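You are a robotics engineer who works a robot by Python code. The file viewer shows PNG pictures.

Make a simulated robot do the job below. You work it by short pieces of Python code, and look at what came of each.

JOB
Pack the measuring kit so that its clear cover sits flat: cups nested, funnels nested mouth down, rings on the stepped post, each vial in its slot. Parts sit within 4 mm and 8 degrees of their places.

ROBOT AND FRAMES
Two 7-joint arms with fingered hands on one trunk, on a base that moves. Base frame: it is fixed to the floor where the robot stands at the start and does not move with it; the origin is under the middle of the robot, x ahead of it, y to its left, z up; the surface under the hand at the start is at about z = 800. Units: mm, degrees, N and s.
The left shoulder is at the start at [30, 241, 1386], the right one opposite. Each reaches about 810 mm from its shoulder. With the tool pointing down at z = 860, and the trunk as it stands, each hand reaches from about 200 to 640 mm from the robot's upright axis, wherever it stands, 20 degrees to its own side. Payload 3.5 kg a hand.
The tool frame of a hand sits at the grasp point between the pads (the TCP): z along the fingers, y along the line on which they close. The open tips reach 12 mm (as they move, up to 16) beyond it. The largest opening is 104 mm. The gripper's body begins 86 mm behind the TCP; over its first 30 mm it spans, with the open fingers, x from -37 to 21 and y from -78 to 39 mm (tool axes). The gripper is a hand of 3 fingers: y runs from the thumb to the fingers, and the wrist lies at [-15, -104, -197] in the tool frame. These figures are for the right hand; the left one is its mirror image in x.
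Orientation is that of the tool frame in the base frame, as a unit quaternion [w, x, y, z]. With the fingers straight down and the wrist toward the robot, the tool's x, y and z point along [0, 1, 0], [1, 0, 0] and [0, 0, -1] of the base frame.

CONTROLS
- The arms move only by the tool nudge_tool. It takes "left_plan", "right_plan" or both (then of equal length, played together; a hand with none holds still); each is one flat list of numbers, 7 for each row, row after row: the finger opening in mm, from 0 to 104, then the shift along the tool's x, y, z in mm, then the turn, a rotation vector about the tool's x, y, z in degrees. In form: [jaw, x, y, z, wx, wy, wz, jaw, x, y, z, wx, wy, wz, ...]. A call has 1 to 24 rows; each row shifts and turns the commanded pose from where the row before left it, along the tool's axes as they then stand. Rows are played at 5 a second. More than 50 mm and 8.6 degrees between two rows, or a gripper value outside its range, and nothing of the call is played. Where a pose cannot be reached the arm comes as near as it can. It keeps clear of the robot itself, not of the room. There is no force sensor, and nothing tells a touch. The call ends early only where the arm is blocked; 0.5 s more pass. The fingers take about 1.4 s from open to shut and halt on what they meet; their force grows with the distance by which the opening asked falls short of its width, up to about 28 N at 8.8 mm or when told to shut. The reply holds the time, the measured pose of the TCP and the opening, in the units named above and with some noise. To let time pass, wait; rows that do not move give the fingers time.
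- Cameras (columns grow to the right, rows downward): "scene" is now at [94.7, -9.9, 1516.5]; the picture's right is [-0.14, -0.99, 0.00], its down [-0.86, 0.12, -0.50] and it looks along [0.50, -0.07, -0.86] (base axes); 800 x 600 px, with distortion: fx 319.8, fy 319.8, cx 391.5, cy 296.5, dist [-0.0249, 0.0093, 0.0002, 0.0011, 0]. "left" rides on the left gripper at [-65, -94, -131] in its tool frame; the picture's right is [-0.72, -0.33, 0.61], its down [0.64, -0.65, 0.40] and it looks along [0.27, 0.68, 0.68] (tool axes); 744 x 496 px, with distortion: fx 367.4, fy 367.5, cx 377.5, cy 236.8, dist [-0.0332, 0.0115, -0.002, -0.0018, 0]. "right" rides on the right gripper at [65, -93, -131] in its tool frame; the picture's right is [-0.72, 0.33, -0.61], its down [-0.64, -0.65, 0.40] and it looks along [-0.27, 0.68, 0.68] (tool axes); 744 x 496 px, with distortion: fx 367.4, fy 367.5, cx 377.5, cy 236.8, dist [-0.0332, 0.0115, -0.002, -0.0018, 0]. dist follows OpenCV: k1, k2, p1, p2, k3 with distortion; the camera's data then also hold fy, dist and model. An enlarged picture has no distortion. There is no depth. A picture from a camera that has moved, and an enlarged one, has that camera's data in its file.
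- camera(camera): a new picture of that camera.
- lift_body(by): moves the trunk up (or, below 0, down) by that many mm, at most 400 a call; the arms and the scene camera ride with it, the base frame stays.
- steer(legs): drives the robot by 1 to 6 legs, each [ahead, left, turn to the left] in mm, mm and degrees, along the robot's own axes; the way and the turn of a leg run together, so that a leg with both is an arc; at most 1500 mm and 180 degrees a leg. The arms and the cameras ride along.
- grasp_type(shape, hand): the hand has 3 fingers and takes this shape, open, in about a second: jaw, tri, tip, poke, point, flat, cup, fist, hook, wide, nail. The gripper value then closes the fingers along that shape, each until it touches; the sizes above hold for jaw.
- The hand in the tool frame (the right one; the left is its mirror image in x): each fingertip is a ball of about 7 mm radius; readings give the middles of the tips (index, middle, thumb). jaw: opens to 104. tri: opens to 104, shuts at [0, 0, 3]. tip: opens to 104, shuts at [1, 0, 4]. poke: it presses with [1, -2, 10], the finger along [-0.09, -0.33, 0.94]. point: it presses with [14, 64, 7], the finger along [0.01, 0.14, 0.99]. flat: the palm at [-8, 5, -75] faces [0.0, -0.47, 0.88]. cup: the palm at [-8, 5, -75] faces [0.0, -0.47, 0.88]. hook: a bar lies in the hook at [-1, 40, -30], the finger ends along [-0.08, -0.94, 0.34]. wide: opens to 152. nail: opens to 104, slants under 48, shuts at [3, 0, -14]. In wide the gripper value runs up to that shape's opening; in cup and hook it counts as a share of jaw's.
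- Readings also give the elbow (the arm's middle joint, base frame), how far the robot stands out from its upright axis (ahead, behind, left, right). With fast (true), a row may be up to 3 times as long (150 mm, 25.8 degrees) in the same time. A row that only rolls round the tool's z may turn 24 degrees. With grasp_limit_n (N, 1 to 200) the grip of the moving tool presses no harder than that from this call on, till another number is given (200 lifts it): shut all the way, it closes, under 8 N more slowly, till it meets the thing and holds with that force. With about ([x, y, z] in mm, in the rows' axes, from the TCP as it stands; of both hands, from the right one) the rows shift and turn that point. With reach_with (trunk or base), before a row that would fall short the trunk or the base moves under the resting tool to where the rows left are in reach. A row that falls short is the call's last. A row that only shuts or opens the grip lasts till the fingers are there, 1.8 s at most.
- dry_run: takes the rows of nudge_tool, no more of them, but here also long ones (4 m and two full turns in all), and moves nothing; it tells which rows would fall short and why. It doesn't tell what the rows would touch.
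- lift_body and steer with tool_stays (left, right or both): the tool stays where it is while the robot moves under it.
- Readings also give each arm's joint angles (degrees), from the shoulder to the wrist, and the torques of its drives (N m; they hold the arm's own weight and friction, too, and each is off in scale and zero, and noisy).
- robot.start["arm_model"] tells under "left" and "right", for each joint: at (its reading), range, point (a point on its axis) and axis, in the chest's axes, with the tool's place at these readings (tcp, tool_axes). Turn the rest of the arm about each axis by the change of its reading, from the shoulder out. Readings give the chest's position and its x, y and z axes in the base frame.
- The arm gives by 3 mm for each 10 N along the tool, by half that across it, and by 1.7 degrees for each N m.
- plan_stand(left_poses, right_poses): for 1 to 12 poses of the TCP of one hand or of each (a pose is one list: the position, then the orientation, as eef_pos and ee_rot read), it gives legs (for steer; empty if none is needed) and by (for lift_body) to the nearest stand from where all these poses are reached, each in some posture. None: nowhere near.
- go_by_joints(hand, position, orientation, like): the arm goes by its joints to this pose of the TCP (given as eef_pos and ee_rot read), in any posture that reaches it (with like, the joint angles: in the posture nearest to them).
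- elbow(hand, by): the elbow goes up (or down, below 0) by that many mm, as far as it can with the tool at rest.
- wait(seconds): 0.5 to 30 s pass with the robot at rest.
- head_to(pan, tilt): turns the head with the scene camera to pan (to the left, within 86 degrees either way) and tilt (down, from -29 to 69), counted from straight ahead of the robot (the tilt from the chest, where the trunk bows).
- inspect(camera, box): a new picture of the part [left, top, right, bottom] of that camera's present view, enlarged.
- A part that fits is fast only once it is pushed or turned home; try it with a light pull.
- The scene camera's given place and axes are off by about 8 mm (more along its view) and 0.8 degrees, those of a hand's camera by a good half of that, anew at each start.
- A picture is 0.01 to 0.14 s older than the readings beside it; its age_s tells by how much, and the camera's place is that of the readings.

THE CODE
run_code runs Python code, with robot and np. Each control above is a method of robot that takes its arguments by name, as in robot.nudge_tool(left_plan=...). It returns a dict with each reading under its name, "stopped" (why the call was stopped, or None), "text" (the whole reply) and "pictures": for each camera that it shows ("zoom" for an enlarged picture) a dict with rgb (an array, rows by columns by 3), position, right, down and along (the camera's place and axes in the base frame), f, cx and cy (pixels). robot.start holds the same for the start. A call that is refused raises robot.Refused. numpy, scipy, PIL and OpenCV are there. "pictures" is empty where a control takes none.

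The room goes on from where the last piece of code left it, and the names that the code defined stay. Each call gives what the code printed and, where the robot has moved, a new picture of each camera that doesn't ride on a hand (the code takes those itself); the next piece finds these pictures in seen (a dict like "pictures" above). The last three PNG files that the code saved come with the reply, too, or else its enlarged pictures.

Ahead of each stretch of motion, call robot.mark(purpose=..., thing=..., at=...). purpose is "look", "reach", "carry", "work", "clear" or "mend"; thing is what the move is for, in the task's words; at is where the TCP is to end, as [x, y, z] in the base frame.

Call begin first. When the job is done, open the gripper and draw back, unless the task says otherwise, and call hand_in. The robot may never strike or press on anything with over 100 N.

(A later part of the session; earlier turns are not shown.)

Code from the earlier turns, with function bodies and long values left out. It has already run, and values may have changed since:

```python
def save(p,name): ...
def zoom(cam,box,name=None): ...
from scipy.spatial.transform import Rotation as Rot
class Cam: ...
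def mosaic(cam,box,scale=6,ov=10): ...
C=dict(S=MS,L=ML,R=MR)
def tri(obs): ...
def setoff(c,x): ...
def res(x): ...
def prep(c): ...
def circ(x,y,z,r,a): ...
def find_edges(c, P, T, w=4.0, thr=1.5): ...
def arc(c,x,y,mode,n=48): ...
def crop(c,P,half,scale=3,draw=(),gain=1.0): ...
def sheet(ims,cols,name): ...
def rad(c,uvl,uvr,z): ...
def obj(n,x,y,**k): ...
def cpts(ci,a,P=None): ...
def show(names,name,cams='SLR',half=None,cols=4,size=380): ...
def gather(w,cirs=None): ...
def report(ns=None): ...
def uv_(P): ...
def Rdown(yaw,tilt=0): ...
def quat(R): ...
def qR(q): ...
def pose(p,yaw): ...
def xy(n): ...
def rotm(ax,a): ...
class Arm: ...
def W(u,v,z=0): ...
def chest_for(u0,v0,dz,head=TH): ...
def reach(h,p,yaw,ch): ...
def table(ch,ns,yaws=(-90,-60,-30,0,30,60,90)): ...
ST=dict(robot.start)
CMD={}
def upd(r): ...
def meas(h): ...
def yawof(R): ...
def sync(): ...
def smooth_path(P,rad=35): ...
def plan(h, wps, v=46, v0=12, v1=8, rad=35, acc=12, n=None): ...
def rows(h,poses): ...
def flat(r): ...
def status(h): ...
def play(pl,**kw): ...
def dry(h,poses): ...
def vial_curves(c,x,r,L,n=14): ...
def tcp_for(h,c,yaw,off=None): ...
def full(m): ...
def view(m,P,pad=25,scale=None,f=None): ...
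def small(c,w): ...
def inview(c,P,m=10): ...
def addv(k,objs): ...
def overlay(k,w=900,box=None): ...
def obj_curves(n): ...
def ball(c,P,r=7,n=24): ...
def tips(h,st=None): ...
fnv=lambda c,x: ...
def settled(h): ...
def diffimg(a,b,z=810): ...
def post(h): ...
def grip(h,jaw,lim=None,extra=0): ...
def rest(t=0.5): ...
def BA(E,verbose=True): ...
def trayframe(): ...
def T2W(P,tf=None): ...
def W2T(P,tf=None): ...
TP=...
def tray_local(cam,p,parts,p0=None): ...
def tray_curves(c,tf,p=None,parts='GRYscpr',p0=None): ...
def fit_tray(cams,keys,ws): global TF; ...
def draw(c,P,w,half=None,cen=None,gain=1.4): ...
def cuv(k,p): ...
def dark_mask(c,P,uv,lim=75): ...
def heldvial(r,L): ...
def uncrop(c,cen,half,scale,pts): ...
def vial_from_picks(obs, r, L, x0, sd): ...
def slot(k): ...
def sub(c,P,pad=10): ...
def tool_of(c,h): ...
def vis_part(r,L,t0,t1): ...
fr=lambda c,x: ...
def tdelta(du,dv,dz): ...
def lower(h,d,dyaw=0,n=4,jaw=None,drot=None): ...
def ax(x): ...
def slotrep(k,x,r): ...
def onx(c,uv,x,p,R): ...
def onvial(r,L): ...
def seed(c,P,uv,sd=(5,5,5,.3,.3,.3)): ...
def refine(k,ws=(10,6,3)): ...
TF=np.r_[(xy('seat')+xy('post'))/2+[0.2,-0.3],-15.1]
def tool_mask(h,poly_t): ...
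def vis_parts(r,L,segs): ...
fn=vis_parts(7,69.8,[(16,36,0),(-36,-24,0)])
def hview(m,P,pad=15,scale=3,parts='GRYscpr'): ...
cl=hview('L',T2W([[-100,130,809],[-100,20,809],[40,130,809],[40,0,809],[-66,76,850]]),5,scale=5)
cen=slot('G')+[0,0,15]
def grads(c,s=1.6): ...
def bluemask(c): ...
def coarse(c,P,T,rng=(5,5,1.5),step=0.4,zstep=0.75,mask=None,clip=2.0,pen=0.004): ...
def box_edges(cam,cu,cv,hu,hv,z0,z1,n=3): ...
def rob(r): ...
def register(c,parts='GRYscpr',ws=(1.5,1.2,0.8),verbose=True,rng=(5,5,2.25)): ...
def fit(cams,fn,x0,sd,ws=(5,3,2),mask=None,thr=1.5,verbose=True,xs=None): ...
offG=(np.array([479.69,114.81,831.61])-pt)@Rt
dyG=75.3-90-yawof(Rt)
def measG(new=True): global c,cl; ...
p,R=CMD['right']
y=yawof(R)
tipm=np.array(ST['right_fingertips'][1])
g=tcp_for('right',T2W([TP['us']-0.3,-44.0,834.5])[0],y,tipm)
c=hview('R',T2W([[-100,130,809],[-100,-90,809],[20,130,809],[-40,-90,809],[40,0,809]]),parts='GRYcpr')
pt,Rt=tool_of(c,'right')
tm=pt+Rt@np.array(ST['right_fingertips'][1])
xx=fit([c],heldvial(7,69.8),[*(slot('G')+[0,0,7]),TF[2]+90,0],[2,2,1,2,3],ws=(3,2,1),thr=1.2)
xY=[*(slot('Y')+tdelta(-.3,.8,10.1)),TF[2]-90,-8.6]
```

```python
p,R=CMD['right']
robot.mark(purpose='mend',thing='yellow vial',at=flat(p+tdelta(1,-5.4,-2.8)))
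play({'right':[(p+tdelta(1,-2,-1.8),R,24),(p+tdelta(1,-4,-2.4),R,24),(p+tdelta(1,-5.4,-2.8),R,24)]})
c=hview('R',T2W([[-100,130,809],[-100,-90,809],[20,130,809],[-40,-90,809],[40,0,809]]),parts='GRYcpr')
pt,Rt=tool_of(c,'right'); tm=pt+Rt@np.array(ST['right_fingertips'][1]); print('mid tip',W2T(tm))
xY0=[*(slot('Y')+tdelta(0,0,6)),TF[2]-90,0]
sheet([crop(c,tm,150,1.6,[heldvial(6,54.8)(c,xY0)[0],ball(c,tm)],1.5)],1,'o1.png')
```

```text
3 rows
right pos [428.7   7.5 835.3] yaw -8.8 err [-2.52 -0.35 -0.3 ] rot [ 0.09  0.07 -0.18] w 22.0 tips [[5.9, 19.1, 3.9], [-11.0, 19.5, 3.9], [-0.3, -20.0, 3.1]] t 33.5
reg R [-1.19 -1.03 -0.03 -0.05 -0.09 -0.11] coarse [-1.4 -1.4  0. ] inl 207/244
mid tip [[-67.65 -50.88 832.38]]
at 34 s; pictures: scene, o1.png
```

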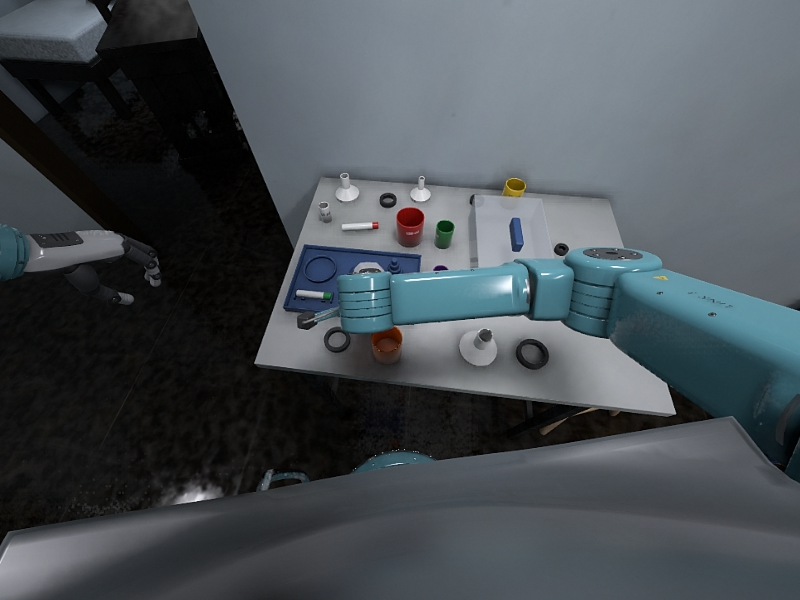

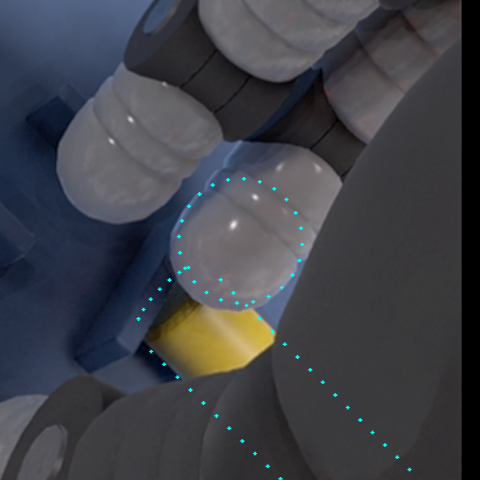

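```python
DIM={}
for i,n in enumerate(['R1','R2','R3','R4','R5']): DIM[n]=dict(r=13.95+3.5*i,ri=7.0+3.5*i,h=10.6)
for i,n in enumerate(['red','orange','yellow','green','purple','white']): DIM[n]=dict(r=29.9-3.58*i,ri=27.9-3.58*i,h=65.5-4*i)
for i,n in enumerate(['F1','F2','F3','F4']): DIM[n]=dict(r=21+4.5*i,rs=4+3.*i,rsi=2.2+3*i,h=51.7+4*i,hs=7.4)
report(list(DIM))
def body(n,only=None):
    D=DIM[n]
    if n[0]=='R': cs=[(D['h']-0.3,D['r']-0.1,'back'),(0.3,D['r']-0.1,'front'),(D['h']-0.5,D['ri']+.1,'front'),(0.5,D['ri']+.1,'back')]; sil=[(D['r'],2,D['h']-2,3)]
    elif n[0]=='F': cs=[(D['h'],D['rs'],'all'),(D['h'],D['rsi'],'all'),(D['hs'],D['r'],'wide'),(0,D['r'],'front')]; sil=[(D['rs'],D['h']-24,D['h']-2,8)]
    else: cs=[(D['h'],D['r'],'all'),(D['h'],D['ri'],'all'),(0.2,D['r']-0.1,'front')]; sil=[(D['r'],3,D['h']-3,14)]
    if only is not None: cs=[cs[i] for i in only if i<len(cs)]; sil=sil if 9 in only else []
    def fn(c,x):
        cen=np.array(x[:3]); Rt=Rot.from_rotvec(np.radians([x[3],x[4],0])).as_matrix(); cam=Rt.T@(c.pos-cen); P=[];T=[]; a0=np.arctan2(cam[1],cam[0])
        for h,r,mode in cs:
            a=a0+np.radians({'all':np.linspace(0,360,40,endpoint=False),'front':np.linspace(-78,78,22),'wide':np.linspace(-125,125,34),'back':np.linspace(102,258,22)}[mode])
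            P.append(circ(0,0,h,r,a)); T.append(np.stack([-np.sin(a),np.cos(a),0*a],1))
        for r,h0,h1,m in sil:
            b=np.arccos(min(1,r/np.hypot(*cam[:2])))
            for s in(1,-1): P.append(circ(0,0,np.linspace(h0,h1,m),r,np.full(m,a0+s*b))); T.append(np.tile([0,0,1.],(m,1)))
        return cen+np.vstack(P)@Rt.T,np.vstack(T)@Rt.T
    return fn
def locate(cams,n,x0,rng=(5,5,1.5),sd=(3,3,0.7,0.2,0.2),only=None,ws=(1.5,1,0.7),mask=None,thr=0.9):
    fn=body(n,only); x0=np.array(list(x0)+[0,0],float)[:5]; c=cams[0]; P,T=fn(c,x0); k=inview(c,P)
    d,sc=coarse(c,P[k],T[k],rng=rng,clip=2.5); xs=x0.copy(); xs[:3]+=d
    return fit(cams,fn,x0,sd,ws=ws,thr=thr,xs=xs,mask=mask)
def bbox(n,x): D=DIM[n]; return np.array(x[:3])+np.array([[a*D['r'],b*D['r'],z] for a in(-1,1) for b in(-1,1) for z in(0,D['h'])])
p,R=CMD['right']
for yw in (0,30):
    g=tcp_for('right',[*xy('R5'),845],yw)
    pl=plan('right',[(p[0],p[1],905,yawof(R),30),(g[0],g[1]+20,905,yw,70),(*g,yw,70),(g[0],g[1],811,yw,70)],rad=[35,40,5]); print(yw,dry('right',pl))
```

```text
R1 {'x': 526.4, 'y': -428.8, 'r': 13.9, 'ri': 7.1}
R2 {'x': 703.5, 'y': -286.0, 'r': 17.5, 'ri': 10.7}
R3 {'x': 737.9, 'y': -69.1, 'r': 21.0, 'ri': 14.2}
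R4 {'x': 382.5, 'y': 75.4, 'r': 24.4, 'ri': 17.4}
R5 {'x': 302.4, 'y': -276.7, 'r': 27.9, 'ri': 21.0}
red {'x': 614.8, 'y': -102.1, 'z': 865.4, 'r': 29.9, 'ri': 27.9}
orange {'x': 348.4, 'y': -15.8, 'z': 861.7, 'r': 26.3, 'ri': 24.3}
yellow {'x': 688.0, 'y': -363.6, 'z': 857.3, 'r': 22.7, 'ri': 20.7}
green {'x': 588.4, 'y': -174.0, 'z': 853.4, 'r': 19.2, 'ri': 17.1}
purple {'x': 477.5, 'y': -139.9, 'z': 849.4, 'r': 15.6, 'ri': 13.5}
white {'x': 701.3, 'y': 83.9, 'z': 845.6, 'r': 12.0, 'ri': 10.0}
F1 {'x': 438.6, 'y': -404.6, 'z': 851.7, 'r': 21.0, 'rs': 4.0, 'rsi': 2.2, 'zs': 807.6}
F2 {'x': 745.3, 'y': -152.0, 'z': 855.4, 'r': 25.5, 'rs': 7.0, 'rsi': 5.2, 'zs': 807.3}
F3 {'x': 778.2, 'y': 29.2, 'z': 859.4, 'r': 30.0, 'rs': 10.0, 'rsi': 8.2, 'zs': 807.4}
F4 {'x': 328.1, 'y': -181.8, 'z': 863.4, 'r': 34.5, 'rs': 13.0, 'rsi': 11.2, 'zs': 807.4}
{'zt': 800.0, 'zf': 809.5, 'zr': 810.6}
0 right hand would fall short: row 8, 9 (row 8: joint 4 at its end (1 is at the shoulder); short by 42.0 mm and 1.0 degrees; another posture of the arm reaches the last pose; with reach_with the robot looks for a place from which the rows are in reach)
right fingertips at the last pose, as now bent (base frame): [[321.0, -269.0, 807.0], [321.0, -286.0, 807.0], [282.0, -275.0, 808.0]]
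30 right hand would fall short: row 8, 9 (row 8: joint 4 at its end (1 is at the shoulder); short by 41.0 mm and 5.0 degrees; another posture of the arm reaches the last pose; with reach_with the robot looks for a place from which the rows are in reach)
right fingertips at the last pose, as now bent (base frame): [[314.0, -260.0, 806.0], [323.0, -275.0, 806.0], [284.0, -285.0, 807.0]]
at 34 s; pictures: scene
```

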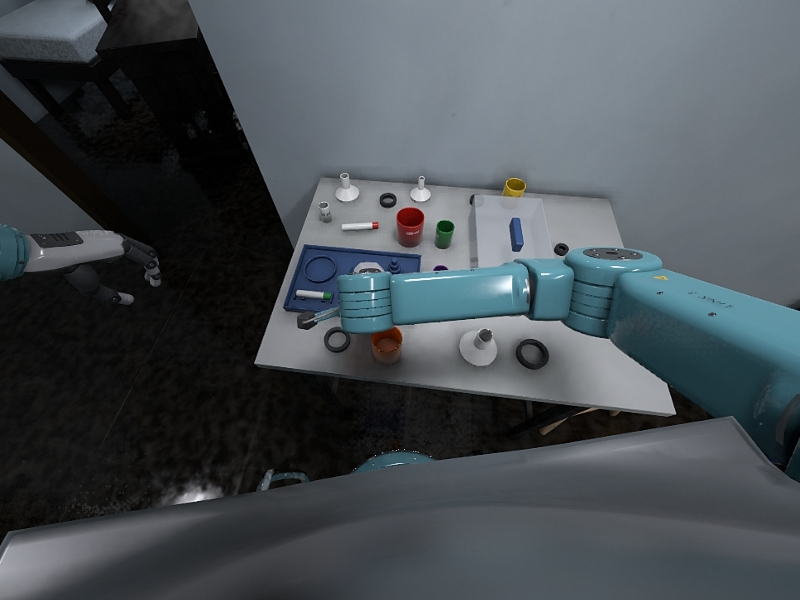

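```python
for i,n in enumerate(['F1','F2','F3','F4']): DIM[n]['h']=51.5+4*i
print(ST['right_joint angles'],ST['right_elbow'],ST['chest position'])
yw=60; g=tcp_for('right',[*xy('R5'),845],yw)
wp=[(p[0],p[1],898,yawof(R),30),(350,-200,898,45,60),(g[0],g[1],890,yw,70),(*g,yw,70)]
pl=plan('right',wp+[(g[0],g[1],811,yw,70)],rad=[35,60,30,5]); print(yw,dry('right',pl))
pl=plan('right',wp,rad=[35,60,30])
```

```text
[56.9, 11.1, -87.7, 100.2, 14.6, -94.8, 94.6] [292.3, -269.6, 1045.0] [37.8, -1.0, 1237.3]
60 every row is in reach
right fingertips at the last pose, as now bent (base frame): [[304.0, -257.0, 806.0], [319.0, -265.0, 806.0], [290.0, -293.0, 807.0]]
at 34 s; pictures: scene
```

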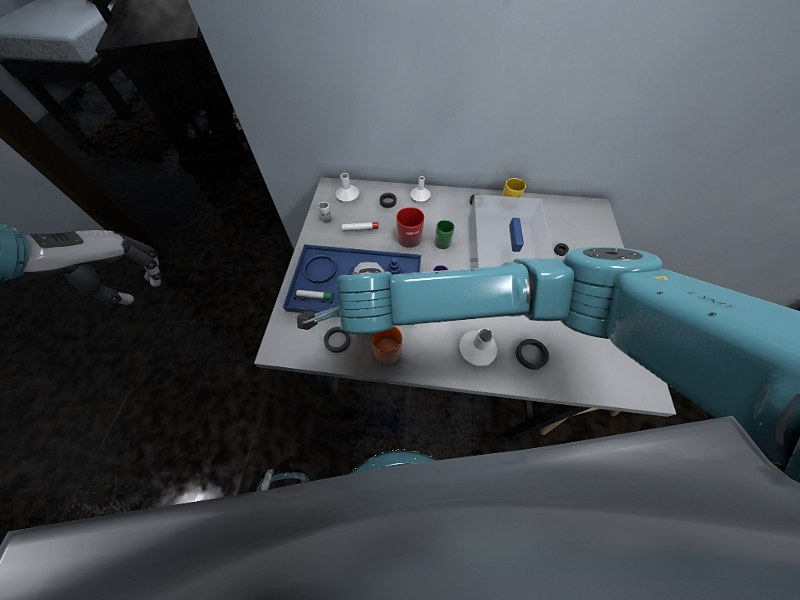

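```python
robot.mark(purpose='reach',thing='largest ring',at=flat([g[0],g[1],811]))
play({'right':pl}); post('right')
def look(h,n,x0,pad=25,**k):
    m=h[0].upper(); c=view(m,bbox(n,x0),pad); x=locate([c],n,x0,**k); pt,Rt=tool_of(c,h); return c,x,pt,Rt
def shown(cs,n,x,size=420,extra=None,gain=1.4):
    ims=[]
    for c in cs:
        P=body(n)(c,x)[0]; u=c.proj(P); half=np.ptp(u,axis=0).max()/2*1.45; cen=c.onz((u.min(0)+u.max(0))/2,x[2])[0]
        ims.append(crop(c,cen,half,size/2/half,[P]+([extra(c)] if extra else []),gain))
    sheet(ims,len(ims),'o1.png')
c,x,pt,Rt=look('right','R5',[*xy('R5'),800],sd=(5,5,1.5,.1,.1)); print((x[:3]-pt)@Rt); shown([c],'R5',x)
```

```text
15 rows
right pos [ 299.  -275.4  843.9] yaw 60.1 err [-1.19  0.06 -1.1 ] rot [0.14 0.08 0.09] w 72.2 tips [[6.1, 41.4, 4.7], [-10.3, 43.0, 5.0], [0.7, -43.1, 3.3]] t 36.9
 settled [ 298.06 -275.96  844.78] err [-2.13 -0.51 -0.22] rot [0.24 0.12 0.12]
fit [ 301.97 -276.95  799.77   -0.01    0.06] inl 45/67
[-4.06  0.98 45.  ]
at 37 s; pictures: scene, o1.png
```

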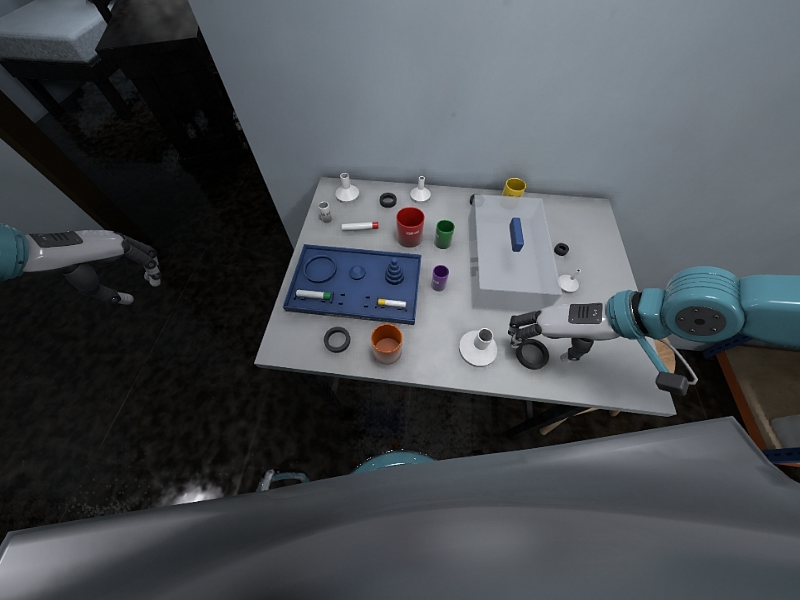

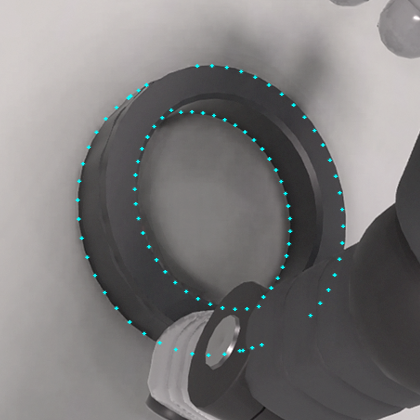

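```python
def pick(h,n,x,pt,Rt,want,lim=10,rows_=4,nclose=5,jaw=None):
    d=(x[:3]-Rt@np.array(want,float))-pt
    lower(h,d,0,rows_,jaw=jaw)
    p,R=CMD[h]; play({h:[(p,R,0)]*nclose},grasp_limit_n=lim)
HELD={}
def inhand(h,n,guess,rng=(5,5,2.25),sd=(4,4,3,4,4),**k):
    p,R=settled(h); x0=p+R@np.array(guess,float); c=view(h[0].upper(),bbox(n,x0),12); pt,Rt=tool_of(c,h)
    x=locate([c],n,x0,rng=rng,sd=sd,**k); o=(x[:3]-pt)@Rt; a=Rt.T@Rot.from_rotvec(np.radians([x[3],x[4],0])).as_matrix()[:,2]
    HELD[h]=(o,a); print('in hand',o,'axis',a*57.3); return c,x
pick('right','R5',x,pt,Rt,[-2.5,0,11.8])
c,x=inhand('right','R5',[-2.5,0,12.3]); shown([c],'R5',x)
```

```text
4 rows
right pos [ 302.1 -274.6  810.6] yaw 60.1 err [ 0.15  0.65 -1.19] rot [ 0.33 -0.09  0.09] w 70.9 tips [[6.1, 41.3, 3.3], [-10.3, 43.0, 5.0], [0.7, -43.1, 3.3]] t 38.3
5 rows
right pos [ 302.1 -274.8  810.6] yaw 60.1 err [ 0.15  0.45 -1.19] rot [0.36 0.02 0.09] w 49.1 tips [[5.8, 32.1, 3.9], [-12.1, 32.5, 4.7], [0.4, -31.4, 3.2]] t 39.5
fit [ 303.14 -275.98  800.14   -0.55    0.57] inl 49/58
in hand [-2.7   0.97 11.93] axis [ -0.12   1.   -57.29]
at 40 s; pictures: scene, o1.png
```

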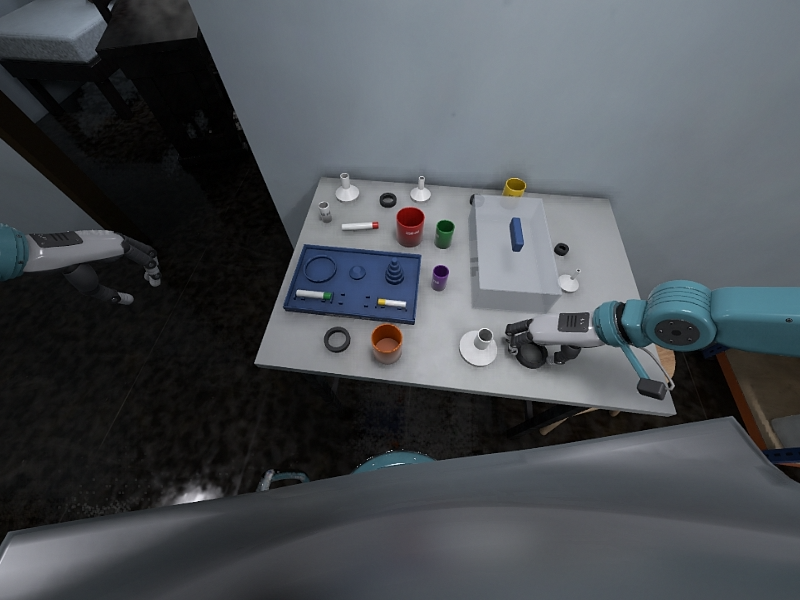

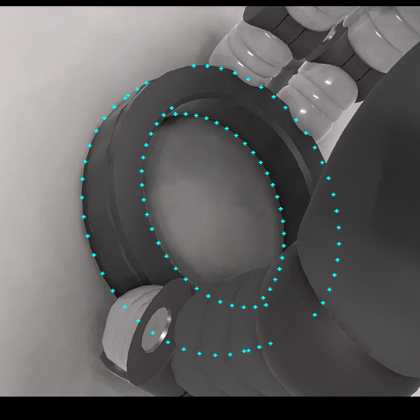

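```python
def site(k,z): return T2W([0,{'post':TP['postv'],'cone':TP['conev'],'seat':TP['seatv']}[k],z])[0]
def chk(h,pl):
    t=dry(h,pl)
    if not t.startswith('every row'): raise RuntimeError(t)
def tilt_fix(h,yaw):
    # hand orientation that makes the held part upright
    o,a=HELD[h]; R=Rdown(yaw); v=R@a; rv=np.cross(v,[0,0,1.]); return Rot.from_rotvec(rv).as_matrix()@R
def measure(h,n,k,zs,parts,rng=(3,3,1.5),other=False,only=None,sd=(2,2,2,3,3),size=420,region=None,show=True):
    m=h[0].upper(); P=region if region is not None else T2W([[-100,-125,809],[-100,0,809],[55,0,809],[55,-125,809]])+(site(k,0)-site('post',0))
    c=hview(m,P,5,3,parts); pt,Rt=tool_of(c,h); o,a=HELD[h]; v=Rt@a; x0=np.r_[pt+Rt@o,np.degrees([-v[1],v[0]])]
    d=sub(c,bbox(n,x0),6); x=locate([d],n,x0,rng=rng,sd=sd,only=only)
    HELD[h]=((x[:3]-pt)@Rt,Rt.T@Rot.from_rotvec(np.radians([x[3],x[4],0])).as_matrix()[:,2])
    off=W2T(x[:3])[0]-W2T(site(k,zs))[0]; print('tool err',pt-CMD[h][0],'in hand',HELD[h][0],'OFF',off,'tilt',x[3:5])
    if show: shown([c],n,x,size,extra=lambda c:tray_curves(c,TF,parts=parts)[0])
    return c,x,off
p,R=CMD['right']; yw=20; g=tcp_for('right',site('post',827),yw,HELD['right'][0])
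robot.mark(purpose='carry',thing='largest ring',at=flat(g-[0,0,17]))
pl=plan('right',[(p[0],p[1],905,60,0),(g[0],g[1],908,yw,0),(*g,yw,0)],rad=[35,22],v=42,v0=9); chk('right',pl)
play({'right':pl})
c,x,off=measure('right','R5','post',TP['zf'],'Rc0123r',size=520)
```

```text
15 rows
right pos [502.7 -50.1 838. ] yaw 20.3 err [-0.41 -0.37 -0.93] rot [-0.12  0.23  0.27] w 47.2 tips [[5.8, 32.1, 3.9], [-11.3, 31.8, 4.4], [0.7, -30.6, 3.3]] t 42.9
reg R [ 1.93 -0.76  0.14  0.01  0.06  0.02] coarse [-1.    0.2  -2.25] inl 127/139
fit [501.66 -52.67 828.25   0.59   1.08] inl 35/52
tool err [-1.65 -0.46  0.03] in hand [-2.39 -0.64 10.72] OFF [-2.98 -1.57 18.93] tilt [0.59 1.08]
at 43 s; pictures: scene, o1.png
```

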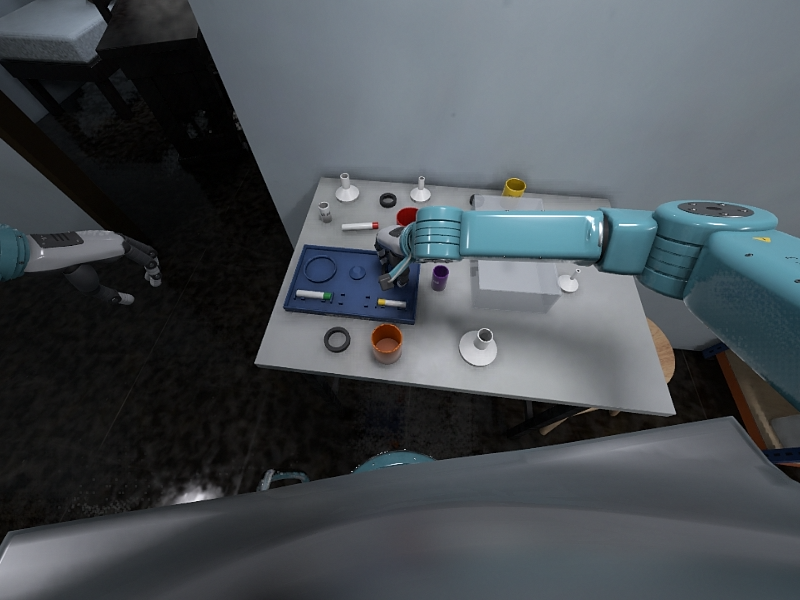

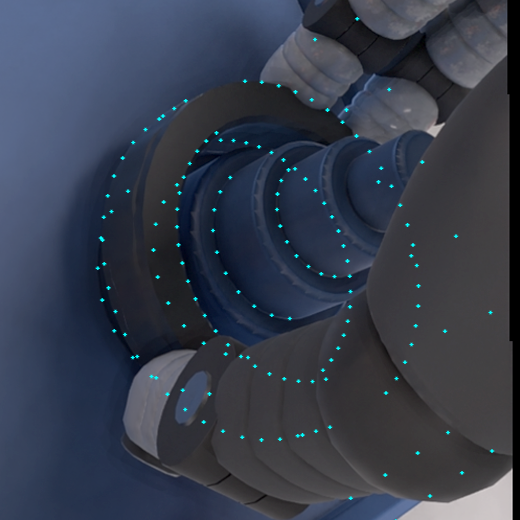

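```python
HELD['right']=(np.array([-2.55,0.3,11.5]),HELD['right'][1])
lower('right',tdelta(2.1,1.2,-17.0),0,5)
c,x,off=measure('right','R5','post',TP['zf'],'Rc123r',size=520,sd=(.8,.8,.8,2,2),rng=(2,2,1.5))
```

```text
5 rows
right pos [506.  -49.2 821.9] yaw 20.3 err [ 0.55 -0.08 -0.03] rot [-0.12  0.23  0.27] w 47.2 tips [[6.1, 30.8, 3.1], [-11.3, 31.8, 4.4], [0.7, -30.6, 3.3]] t 44.1
reg R [-0.36 -1.25 -1.25  0.05 -0.06 -0.13] coarse [ 0.6  -1.4  -2.25] inl 122/129
fit [504.45 -52.15 811.75   1.46   0.67] inl 32/43
tool err [-1.56 -0.28  1.05] in hand [-2.78 -0.38 11.23] OFF [-0.42 -0.33  2.44] tilt [1.46 0.67]
at 44 s; pictures: scene, o1.png
```

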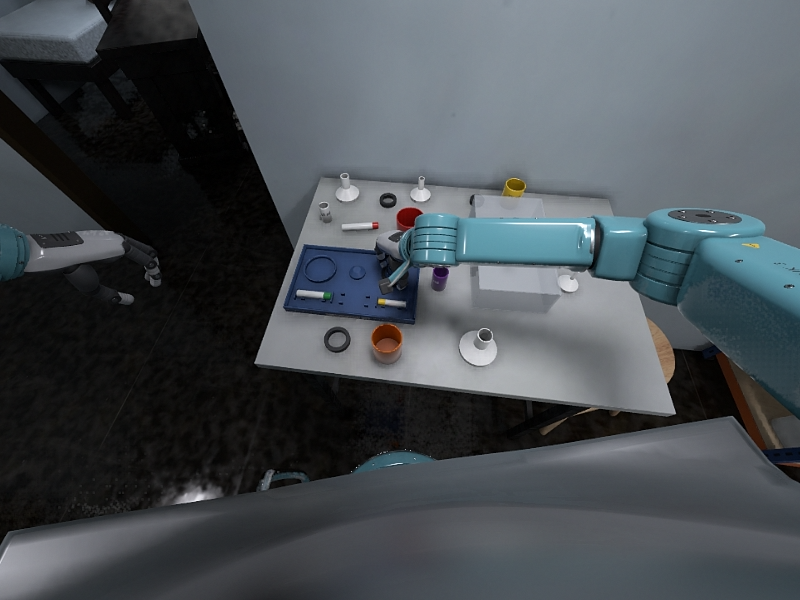

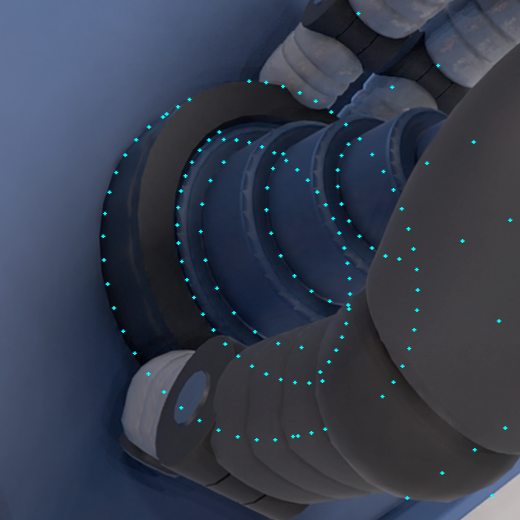

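```python
def release(h,jaw,thing,n=3,dz=0):
    p,R=CMD[h]; robot.mark(purpose='clear',thing=thing,at=flat(p+[0,0,60])); play({h:[(p+[0,0,dz],R,jaw)]*n})
release('right',64,'largest ring',dz=-0.8)
p,R=CMD['right']; yw=35; g=tcp_for('right',[*xy('R4'),842],yw)
robot.mark(purpose='reach',thing='second ring',at=flat([g[0],g[1],812]))
pl=plan('right',[(p[0],p[1],905,20,64),(g[0]+5,g[1]-5,895,yw,62),(*g,yw,62)],rad=[22,40]); chk('right',pl)
play({'right':pl})
c,x,pt,Rt=look('right','R4',[*xy('R4'),800],sd=(5,5,1.5,.1,.1)); print((x[:3]-pt)@Rt); shown([c],'R4',x,300)
```

```text
3 rows
right pos [506.  -49.2 821.9] yaw 20.2 err [ 0.55 -0.08  0.77] rot [-0.25  0.04  0.2 ] w 60.3 tips [[5.7, 38.2, 3.8], [-11.8, 41.0, 3.9], [0.7, -34.9, 3.8]] t 46.0
11 rows
right pos [380.   77.6 840.9] yaw 35.2 err [-1.08  0.13 -1.1 ] rot [-0.11 -0.2   0.23] w 62.0 tips [[5.7, 38.2, 3.8], [-10.6, 38.4, 4.0], [0.2, -39.1, 2.9]] t 49.1
fit [382.64  74.44 801.7    0.    -0.01] inl 42/71
[-2.3   0.01 39.96]
at 49 s; pictures: scene, o1.png
```

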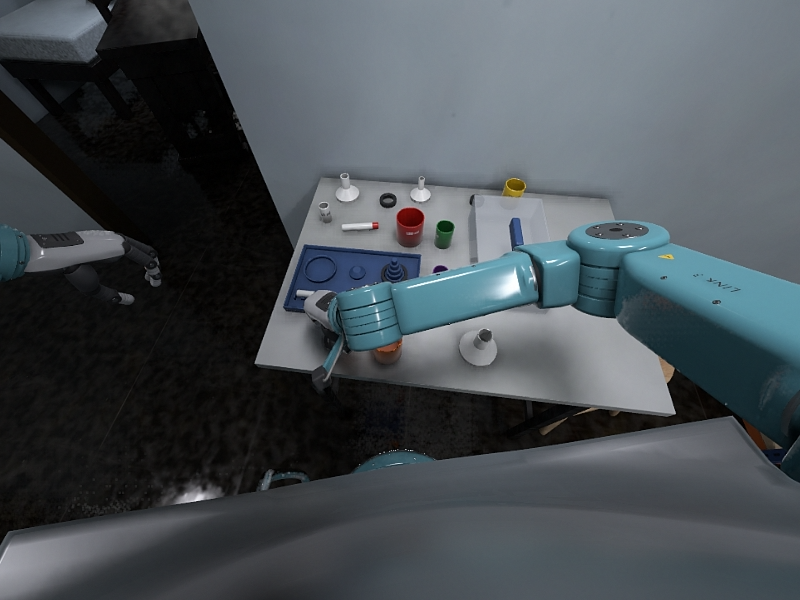

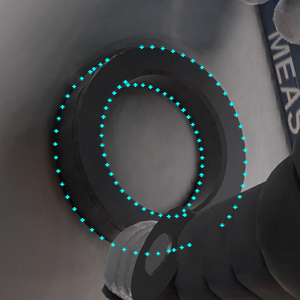

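```python
def pick(h,n,x,pt,Rt,want,zcmd,lim=10,rows_=4,nclose=5,jaw=None):
    d=(x[:3]-Rt@np.array([*want,x[2]*0],float))-pt; d[2]=zcmd-CMD[h][0][2]
    lower(h,d,0,rows_,jaw=jaw)
    p,R=CMD[h]; play({h:[(p,R,0)]*nclose},grasp_limit_n=lim)
pick('right','R4',x,pt,Rt,[-2.5,0],811.2)
c,x=inhand('right','R4',[-2.5,0.3,11.5],sd=(3,3,1,2,2)); c0,x0_=c,x
assert ST['right_gripper_width']>35
p,R=CMD['right']; yw=20; g=tcp_for('right',site('post',839),yw,HELD['right'][0])+[1.3,0.3,0]
robot.mark(purpose='carry',thing='second ring',at=flat(g-[0,0,17]))
pl=plan('right',[(p[0],p[1],905,35,0),(g[0],g[1],908,yw,0),(*g,yw,0)],rad=[45,22],v=42,v0=9); chk('right',pl)
play({'right':pl})
c,x,off=measure('right','R4','post',TP['zf']+12.1,'Rc1234r',size=480,sd=(.8,.8,.8,2,2),rng=(2,2,1.5))
```

```text
4 rows
right pos [380.   77.2 812. ] yaw 35.2 err [-1.17 -0.46  0.8 ] rot [-0.06 -0.36  0.23] w 62.2 tips [[5.7, 38.2, 3.8], [-10.6, 38.4, 4.0], [0.2, -39.1, 2.9]] t 50.1
5 rows
right pos [380.1  77.5 812.2] yaw 35.2 err [-1.07 -0.16  1.  ] rot [-0.   -0.26  0.23] w 42.8 tips [[6.0, 25.5, 4.2], [-10.7, 25.8, 3.7], [0.7, -32.2, 2.4]] t 51.6
fit [376.97  72.03 801.89  -0.58   1.23] inl 41/51
in hand [-1.76 -4.45 11.23] axis [ -0.43   1.66 -57.27]
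11 rows
right pos [510.1 -50.3 850. ] yaw 20.2 err [ 0.28 -1.84 -0.23] rot [-0.04 -0.25  0.2 ] w 41.0 tips [[5.7, 25.2, 4.7], [-10.7, 25.8, 3.7], [0.4, -31.4, 2.6]] t 54.2
reg R [ 0.32 -0.75  0.08 -0.01 -0.04 -0.15] coarse [-0.6  -0.2  -0.75] inl 136/145
fit [504.75 -53.34 840.82   0.57   1.65] inl 41/51
tool err [-1.22 -1.89  0.42] in hand [-1.47 -4.7   9.81] OFF [ 0.17 -1.41 19.41] tilt [0.57 1.65]
at 54 s; pictures: scene, o1.png
```

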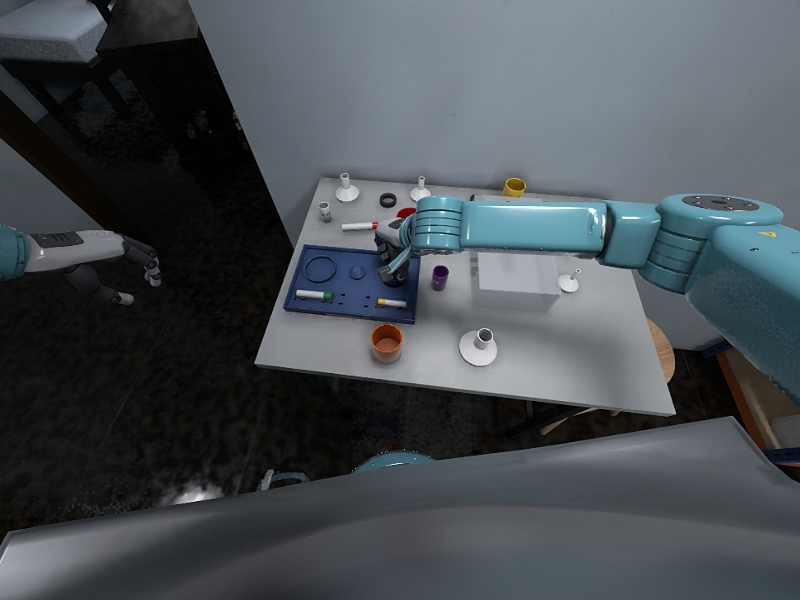

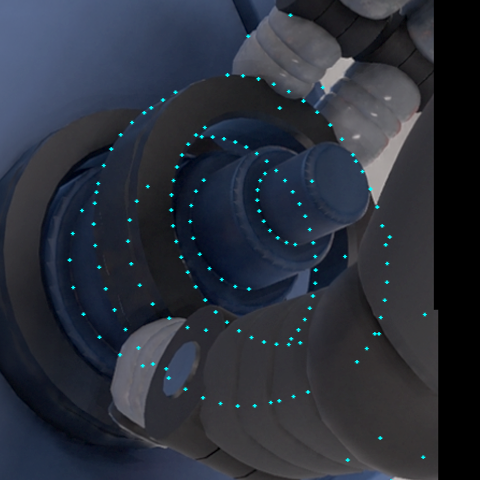

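```python
lower('right',tdelta(-off[0]+0.2,-off[1],-18.3),0,5)
c,x,off=measure('right','R4','post',TP['zf']+12.1,'Rc234r',size=400,sd=(.8,.8,.8,2,2),rng=(2,2,1.5))
```

```text
5 rows
right pos [509.7 -47.1 832.3] yaw 20.2 err [-0.52  0.01  0.37] rot [ 0.06 -0.32  0.2 ] w 40.2 tips [[6.1, 24.2, 3.8], [-10.9, 24.2, 3.4], [1.5, -31.7, 2.8]] t 55.5
reg R [-1.62 -0.71 -0.81  0.16 -0.02 -0.2 ] coarse [ 1.4  -1.   -0.75] inl 106/112
fit [504.98 -51.2  823.49  -1.64   2.97] inl 37/46
tool err [-2.   -0.76  1.89] in hand [-2.01 -4.26 10.32] OFF [-0.17  0.72  2.07] tilt [-1.64  2.97]
at 55 s; pictures: scene, o1.png
```

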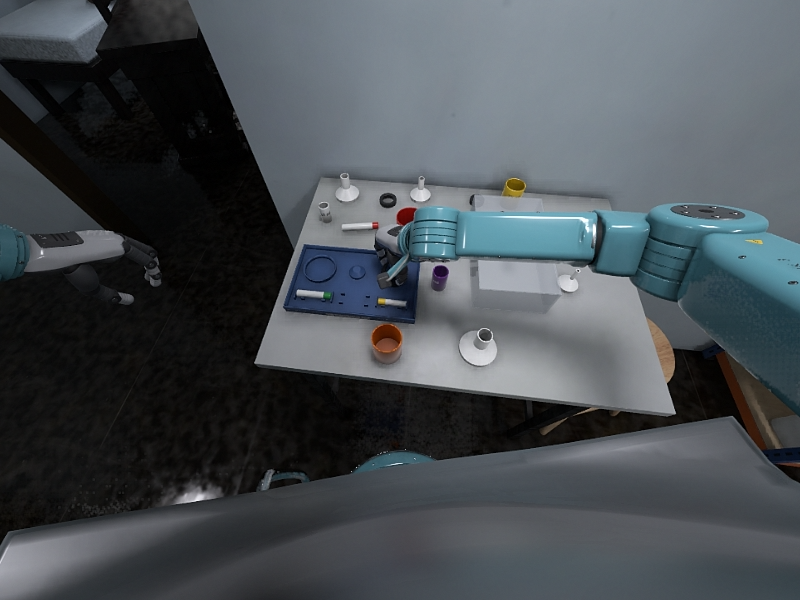

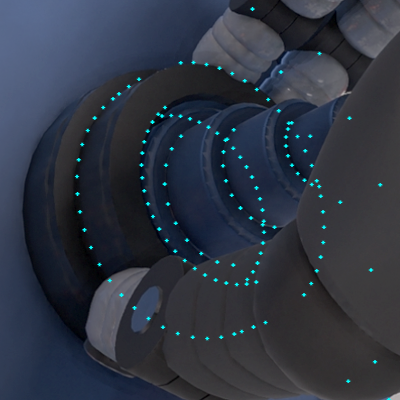

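```python
release('right',58,'second ring',dz=-0.3)
p,R=CMD['right']; yw=15; g=tcp_for('right',[*xy('red'),888],yw)
robot.mark(purpose='reach',thing='red cup',at=flat([g[0],g[1],857]))
pl=plan('right',[(p[0],p[1],910,20,60),(g[0],g[1],910,yw,76),(*g,yw,76)],rad=[25,25]); chk('right',pl)
play({'right':pl})
c,x,pt,Rt=look('right','red',[*xy('red'),800],sd=(5,5,1.5,.1,.1)); print((x[:3]-pt)@Rt); shown([c],'red',x,400)
```

```text
3 rows
right pos [510.6 -48.2 830.8] yaw 20.2 err [ 0.38 -1.09 -0.83] rot [-0.13 -0.19  0.2 ] w 58.8 tips [[6.4, 36.6, 4.4], [-11.0, 36.4, 3.9], [0.0, -37.7, 2.8]] t 57.0
9 rows
right pos [ 614.2 -100.3  888.3] yaw 15.3 err [ 0.06 -0.64  0.3 ] rot [0.   0.   0.27] w 76.5 tips [[5.9, 44.7, 4.1], [-10.6, 45.8, 4.6], [0.1, -45.6, 2.6]] t 59.2
fit [ 615.19 -101.05  800.15    0.07    0.04] inl 93/104
[-1.4  -0.34 88.5 ]
at 59 s; pictures: scene, o1.png
```

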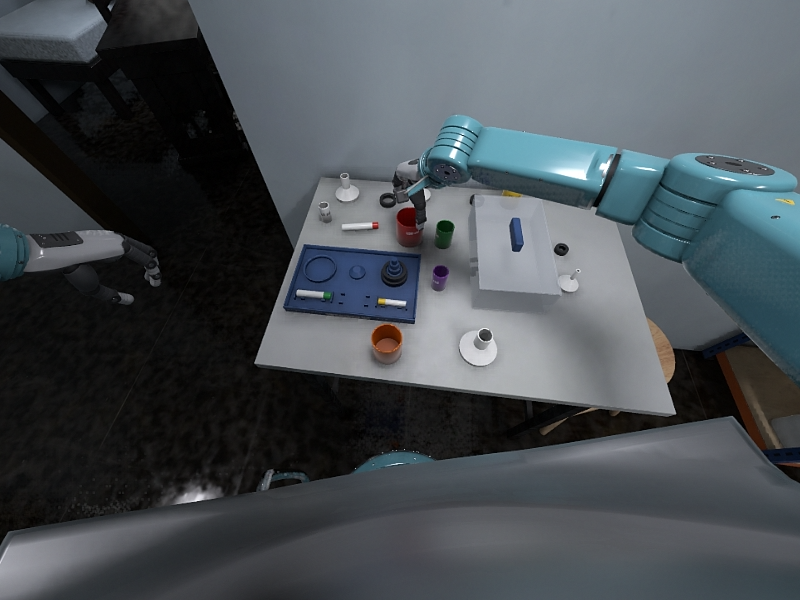

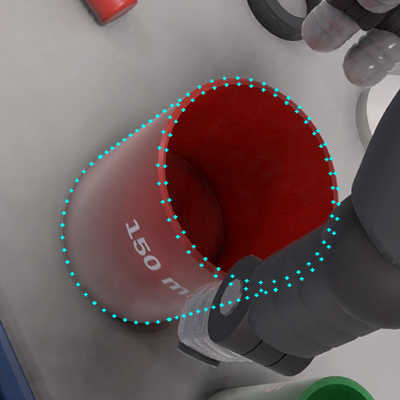

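```python
pick('right','red',x,pt,Rt,[-2.5,0],859,lim=12)
c,x=inhand('right','red',[-2.5,0,59.3],sd=(3,3,1,2,2),rng=(6,6,1.5))
assert ST['right_gripper_width']>45
p,R=CMD['right']; yw=20; g=tcp_for('right',site('seat',823),yw,HELD['right'][0])+[1.3,0.8,0]
robot.mark(purpose='carry',thing='red cup',at=flat(g-[0,0,13]))
pl=plan('right',[(p[0],p[1],906,15,0),(g[0],g[1],908,yw,0),(*g,yw,0)],rad=[30,20],v=42,v0=9); chk('right',pl)
play({'right':pl})
REG={'seat':T2W([[-100,130,809],[-100,0,809],[58,130,809],[58,0,809]])}
c,x,off=measure('right','red','seat',TP['zf'],'GRcr',size=560,sd=(1.5,1.5,1.5,3,3),rng=(3,3,1.5),region=REG['seat'])
```

```text
4 rows
right pos [ 614.9 -100.6  858.1] yaw 15.3 err [ 1.03 -1.89 -0.9 ] rot [-0.16 -0.02  0.27] w 76.5 tips [[5.9, 44.7, 4.1], [-10.6, 45.8, 4.6], [0.1, -45.6, 2.6]] t 60.2
5 rows
right pos [ 614.8 -100.4  858.2] yaw 15.3 err [ 0.93 -1.69 -0.8 ] rot [-0.16 -0.02  0.27] w 51.5 tips [[6.3, 30.1, 4.7], [-10.3, 31.0, 3.5], [0.7, -37.0, 3.4]] t 62.6
fit [ 612.25 -103.45  798.61    0.59   -0.29] inl 71/76
in hand [-2.12 -1.44 60.33] axis [ -0.55  -0.26 -57.3 ]
10 rows
right pos [547.2 104.9 881.9] yaw 20.0 err [-1.36 -0.01 -1.43] rot [-0.12  0.23  0.04] w 51.0 tips [[6.5, 31.2, 4.2], [-10.8, 31.8, 3.4], [-1.4, -37.1, 3.2]] t 65.1
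reg R [-0.45 -1.75 -0.22  0.17 -0.25 -0.19] coarse [-0.2 -1.4 -1.5] inl 120/153
fit [544.39 101.23 825.03   0.19   0.79] inl 82/85
tool err [-1.79 -0.99  0.91] in hand [-1.51 -3.03 59.22] OFF [-2.06 -0.96 15.72] tilt [0.19 0.79]
at 65 s; pictures: scene, o1.png
```

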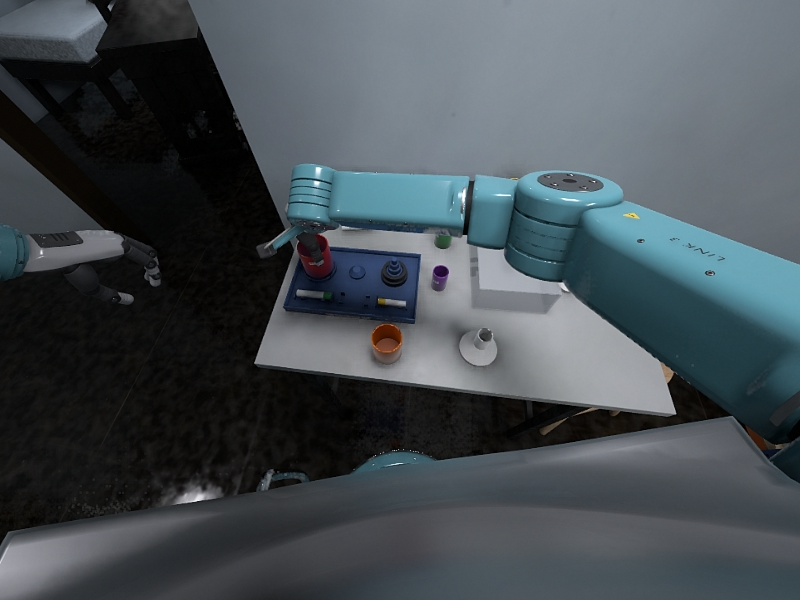

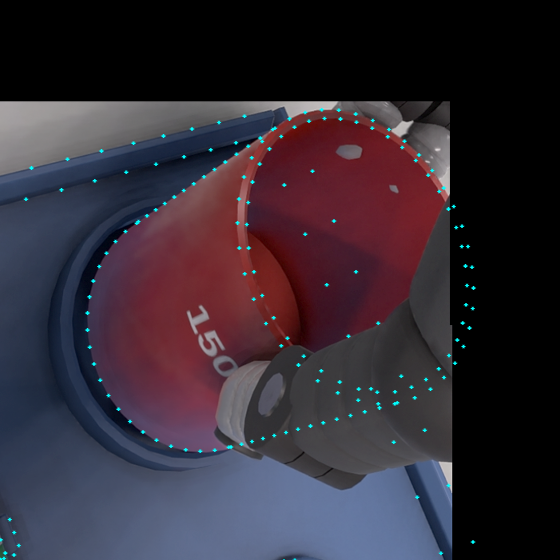

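```python
def seatfn(c,x):
    cam=W2T(c.pos)[0]; a0=np.arctan2(cam[1]-80,cam[0]); P=[];T=[]
    for z,r,lo,hi in[(x[2],x[3],-180,170),(x[2],x[4],-180,170),(TP['zf'],x[4],-65,65),(TP['zf'],x[3],120,240)]:
        a=a0+np.radians(np.linspace(lo,hi,int((hi-lo)/9))); P.append(circ(x[0],x[1],z,r,a)); T.append(np.stack([-np.sin(a),np.cos(a),0*a],1))
    return T2W(np.vstack(P)),T2W(np.vstack(T),[0,0,TF[2]])
cs_=[C['L2'],C['L4'],C['L1']]
for k in cs_: dv=k.dv.copy(); register(k,'GRYcpr',rng=(2,2,1.5)); k.dvba=dv
xs=fit(cs_,seatfn,[0,79.6,816.5,31.5,34.5],[2,2,2,2,2],ws=(3,2,1.2,0.8),thr=0.7)
cl=hview('L',T2W([[-100,130,809],[-100,20,809],[58,130,809],[58,20,809],[0,80,870]]),5,scale=5,parts='GRcr')
x2=locate([cl],'red',x,rng=(3,3,1.5),sd=(2,2,2,1,1)); print(W2T(x2[:3]),W2T(x[:3]))
sheet([crop(k,site('seat',812),h,250/h,[seatfn(k,xs)[0]],1.6) for k,h in((C['L2'],190),(C['L4'],190))]+[crop(cl,site('seat',835),300,250/300,[seatfn(cl,xs)[0],body('red')(cl,x)[0]],1.6)],3,'o1.png')
```

```text
reg L [ 0.51  0.35  0.26 -0.13  0.    0.04] coarse [-0.   0.4  0. ] inl 253/289
reg L [-0.2   1.39 -0.41 -0.05  0.06  0.06] coarse [-0.   -1.2  -0.75] inl 215/243
reg L [-0.69  0.97  0.35  0.   -0.06  0.07] coarse [ 0.4  -0.8  -0.75] inl 355/435
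fit [  0.22  80.14 817.17  30.85  34.47] inl 197/239
reg L [-1.14  2.03 -1.38 -0.14 -0.03 -0.12] coarse [ 1.4  -3.4  -2.25] inl 109/126
fit [543.86 102.26 825.8    0.12   0.66] inl 80/82
[[ -2.83  79.91 825.8 ]] [[ -2.06  79.06 825.03]]
at 65 s; pictures: o1.png
```

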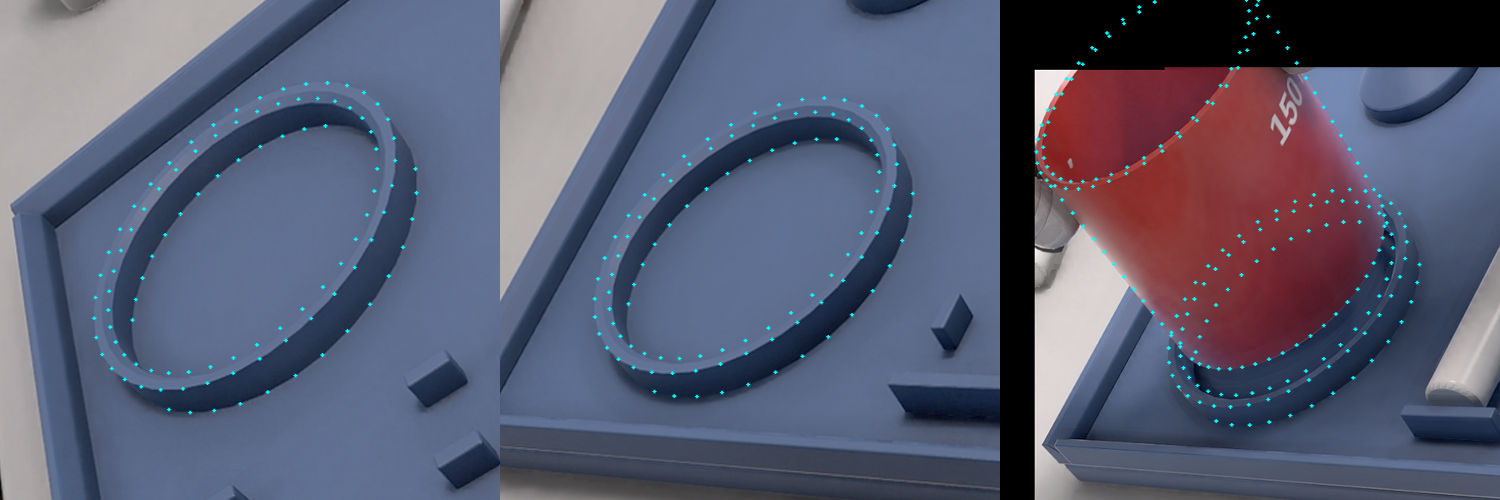

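```python
TP.update(seatv=80.1,seatr=34.5,seatri=31.0)
lower('right',tdelta(2.7,0.6,-15.8),0,5)
c,x,off=measure('right','red','seat',TP['zf'],'GRcr',size=400,sd=(1.5,1.5,1.5,3,3),rng=(3,3,1.5),region=REG['seat'])
```

```text
5 rows
right pos [552.  104.1 868.1] yaw 20.1 err [ 0.68 -0.68  0.57] rot [-0.16 -0.03  0.11] w 51.0 tips [[6.5, 31.2, 4.2], [-10.6, 30.1, 4.7], [-0.1, -37.1, 3.2]] t 66.3
reg R [-0.96 -1.04 -1.05  0.19 -0.23 -0.17] coarse [ 1.   -1.   -0.75] inl 118/141
fit [548.09 101.62 809.93   0.08   0.4 ] inl 81/85
tool err [-1.23 -0.51  1.47] in hand [-1.58 -2.84 59.08] OFF [1.41 0.3  0.62] tilt [0.08 0.4 ]
at 66 s; pictures: scene, o1.png
```

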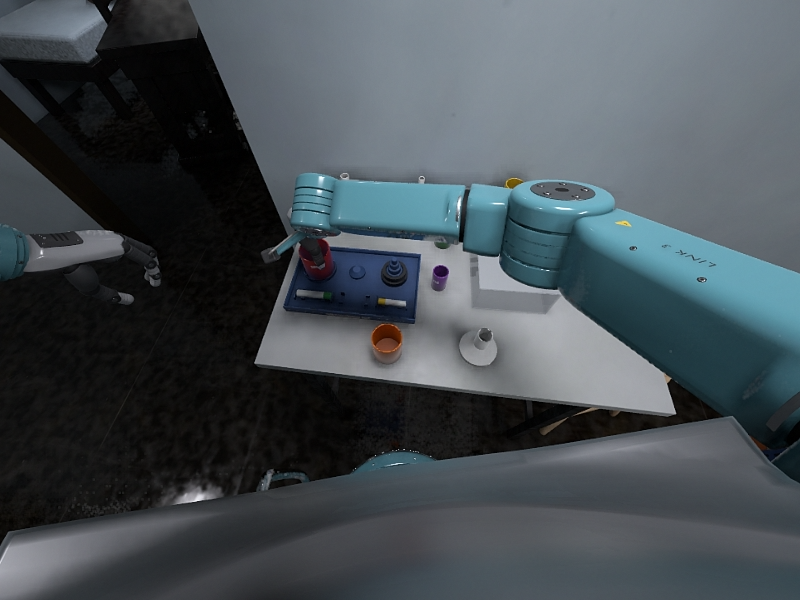

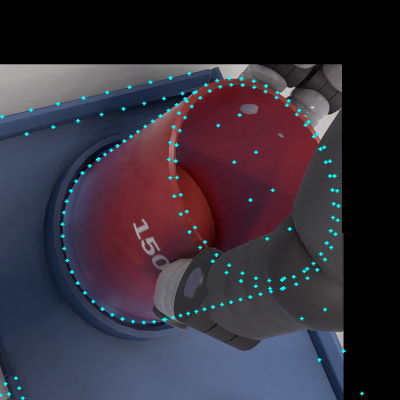

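```python
release('right',74,'red cup')
p,R=CMD['right']; yw=30; g=tcp_for('right',[*xy('orange'),884],yw)
robot.mark(purpose='reach',thing='orange cup',at=flat([g[0],g[1],858]))
pl=plan('right',[(p[0],p[1],912,20,74),(g[0],g[1],906,yw,68),(*g,yw,68)],rad=[20,25]); chk('right',pl)
play({'right':pl})
c,x,pt,Rt=look('right','orange',[*xy('orange'),800],sd=(5,5,1.5,.1,.1)); print((x[:3]-pt)@Rt); shown([c],'orange',x,300)
```

```text
3 rows
right pos [550.8 104.7 867.3] yaw 20.0 err [-0.52 -0.08 -0.23] rot [-0.16 -0.03  0.04] w 75.3 tips [[6.4, 43.3, 4.5], [-10.4, 44.1, 4.1], [0.4, -45.3, 3.5]] t 67.9
11 rows
right pos [347.1 -15.5 882.3] yaw 30.2 err [-0.07 -1.88 -1.7 ] rot [-0.06 -0.1   0.16] w 69.1 tips [[5.6, 41.0, 3.7], [-10.5, 41.1, 4.4], [0.3, -41.8, 3.4]] t 70.6
fit [347.96 -16.2  798.77  -0.03   0.03] inl 87/107
[-0.97  1.12 83.64]
at 71 s; pictures: scene, o1.png
```

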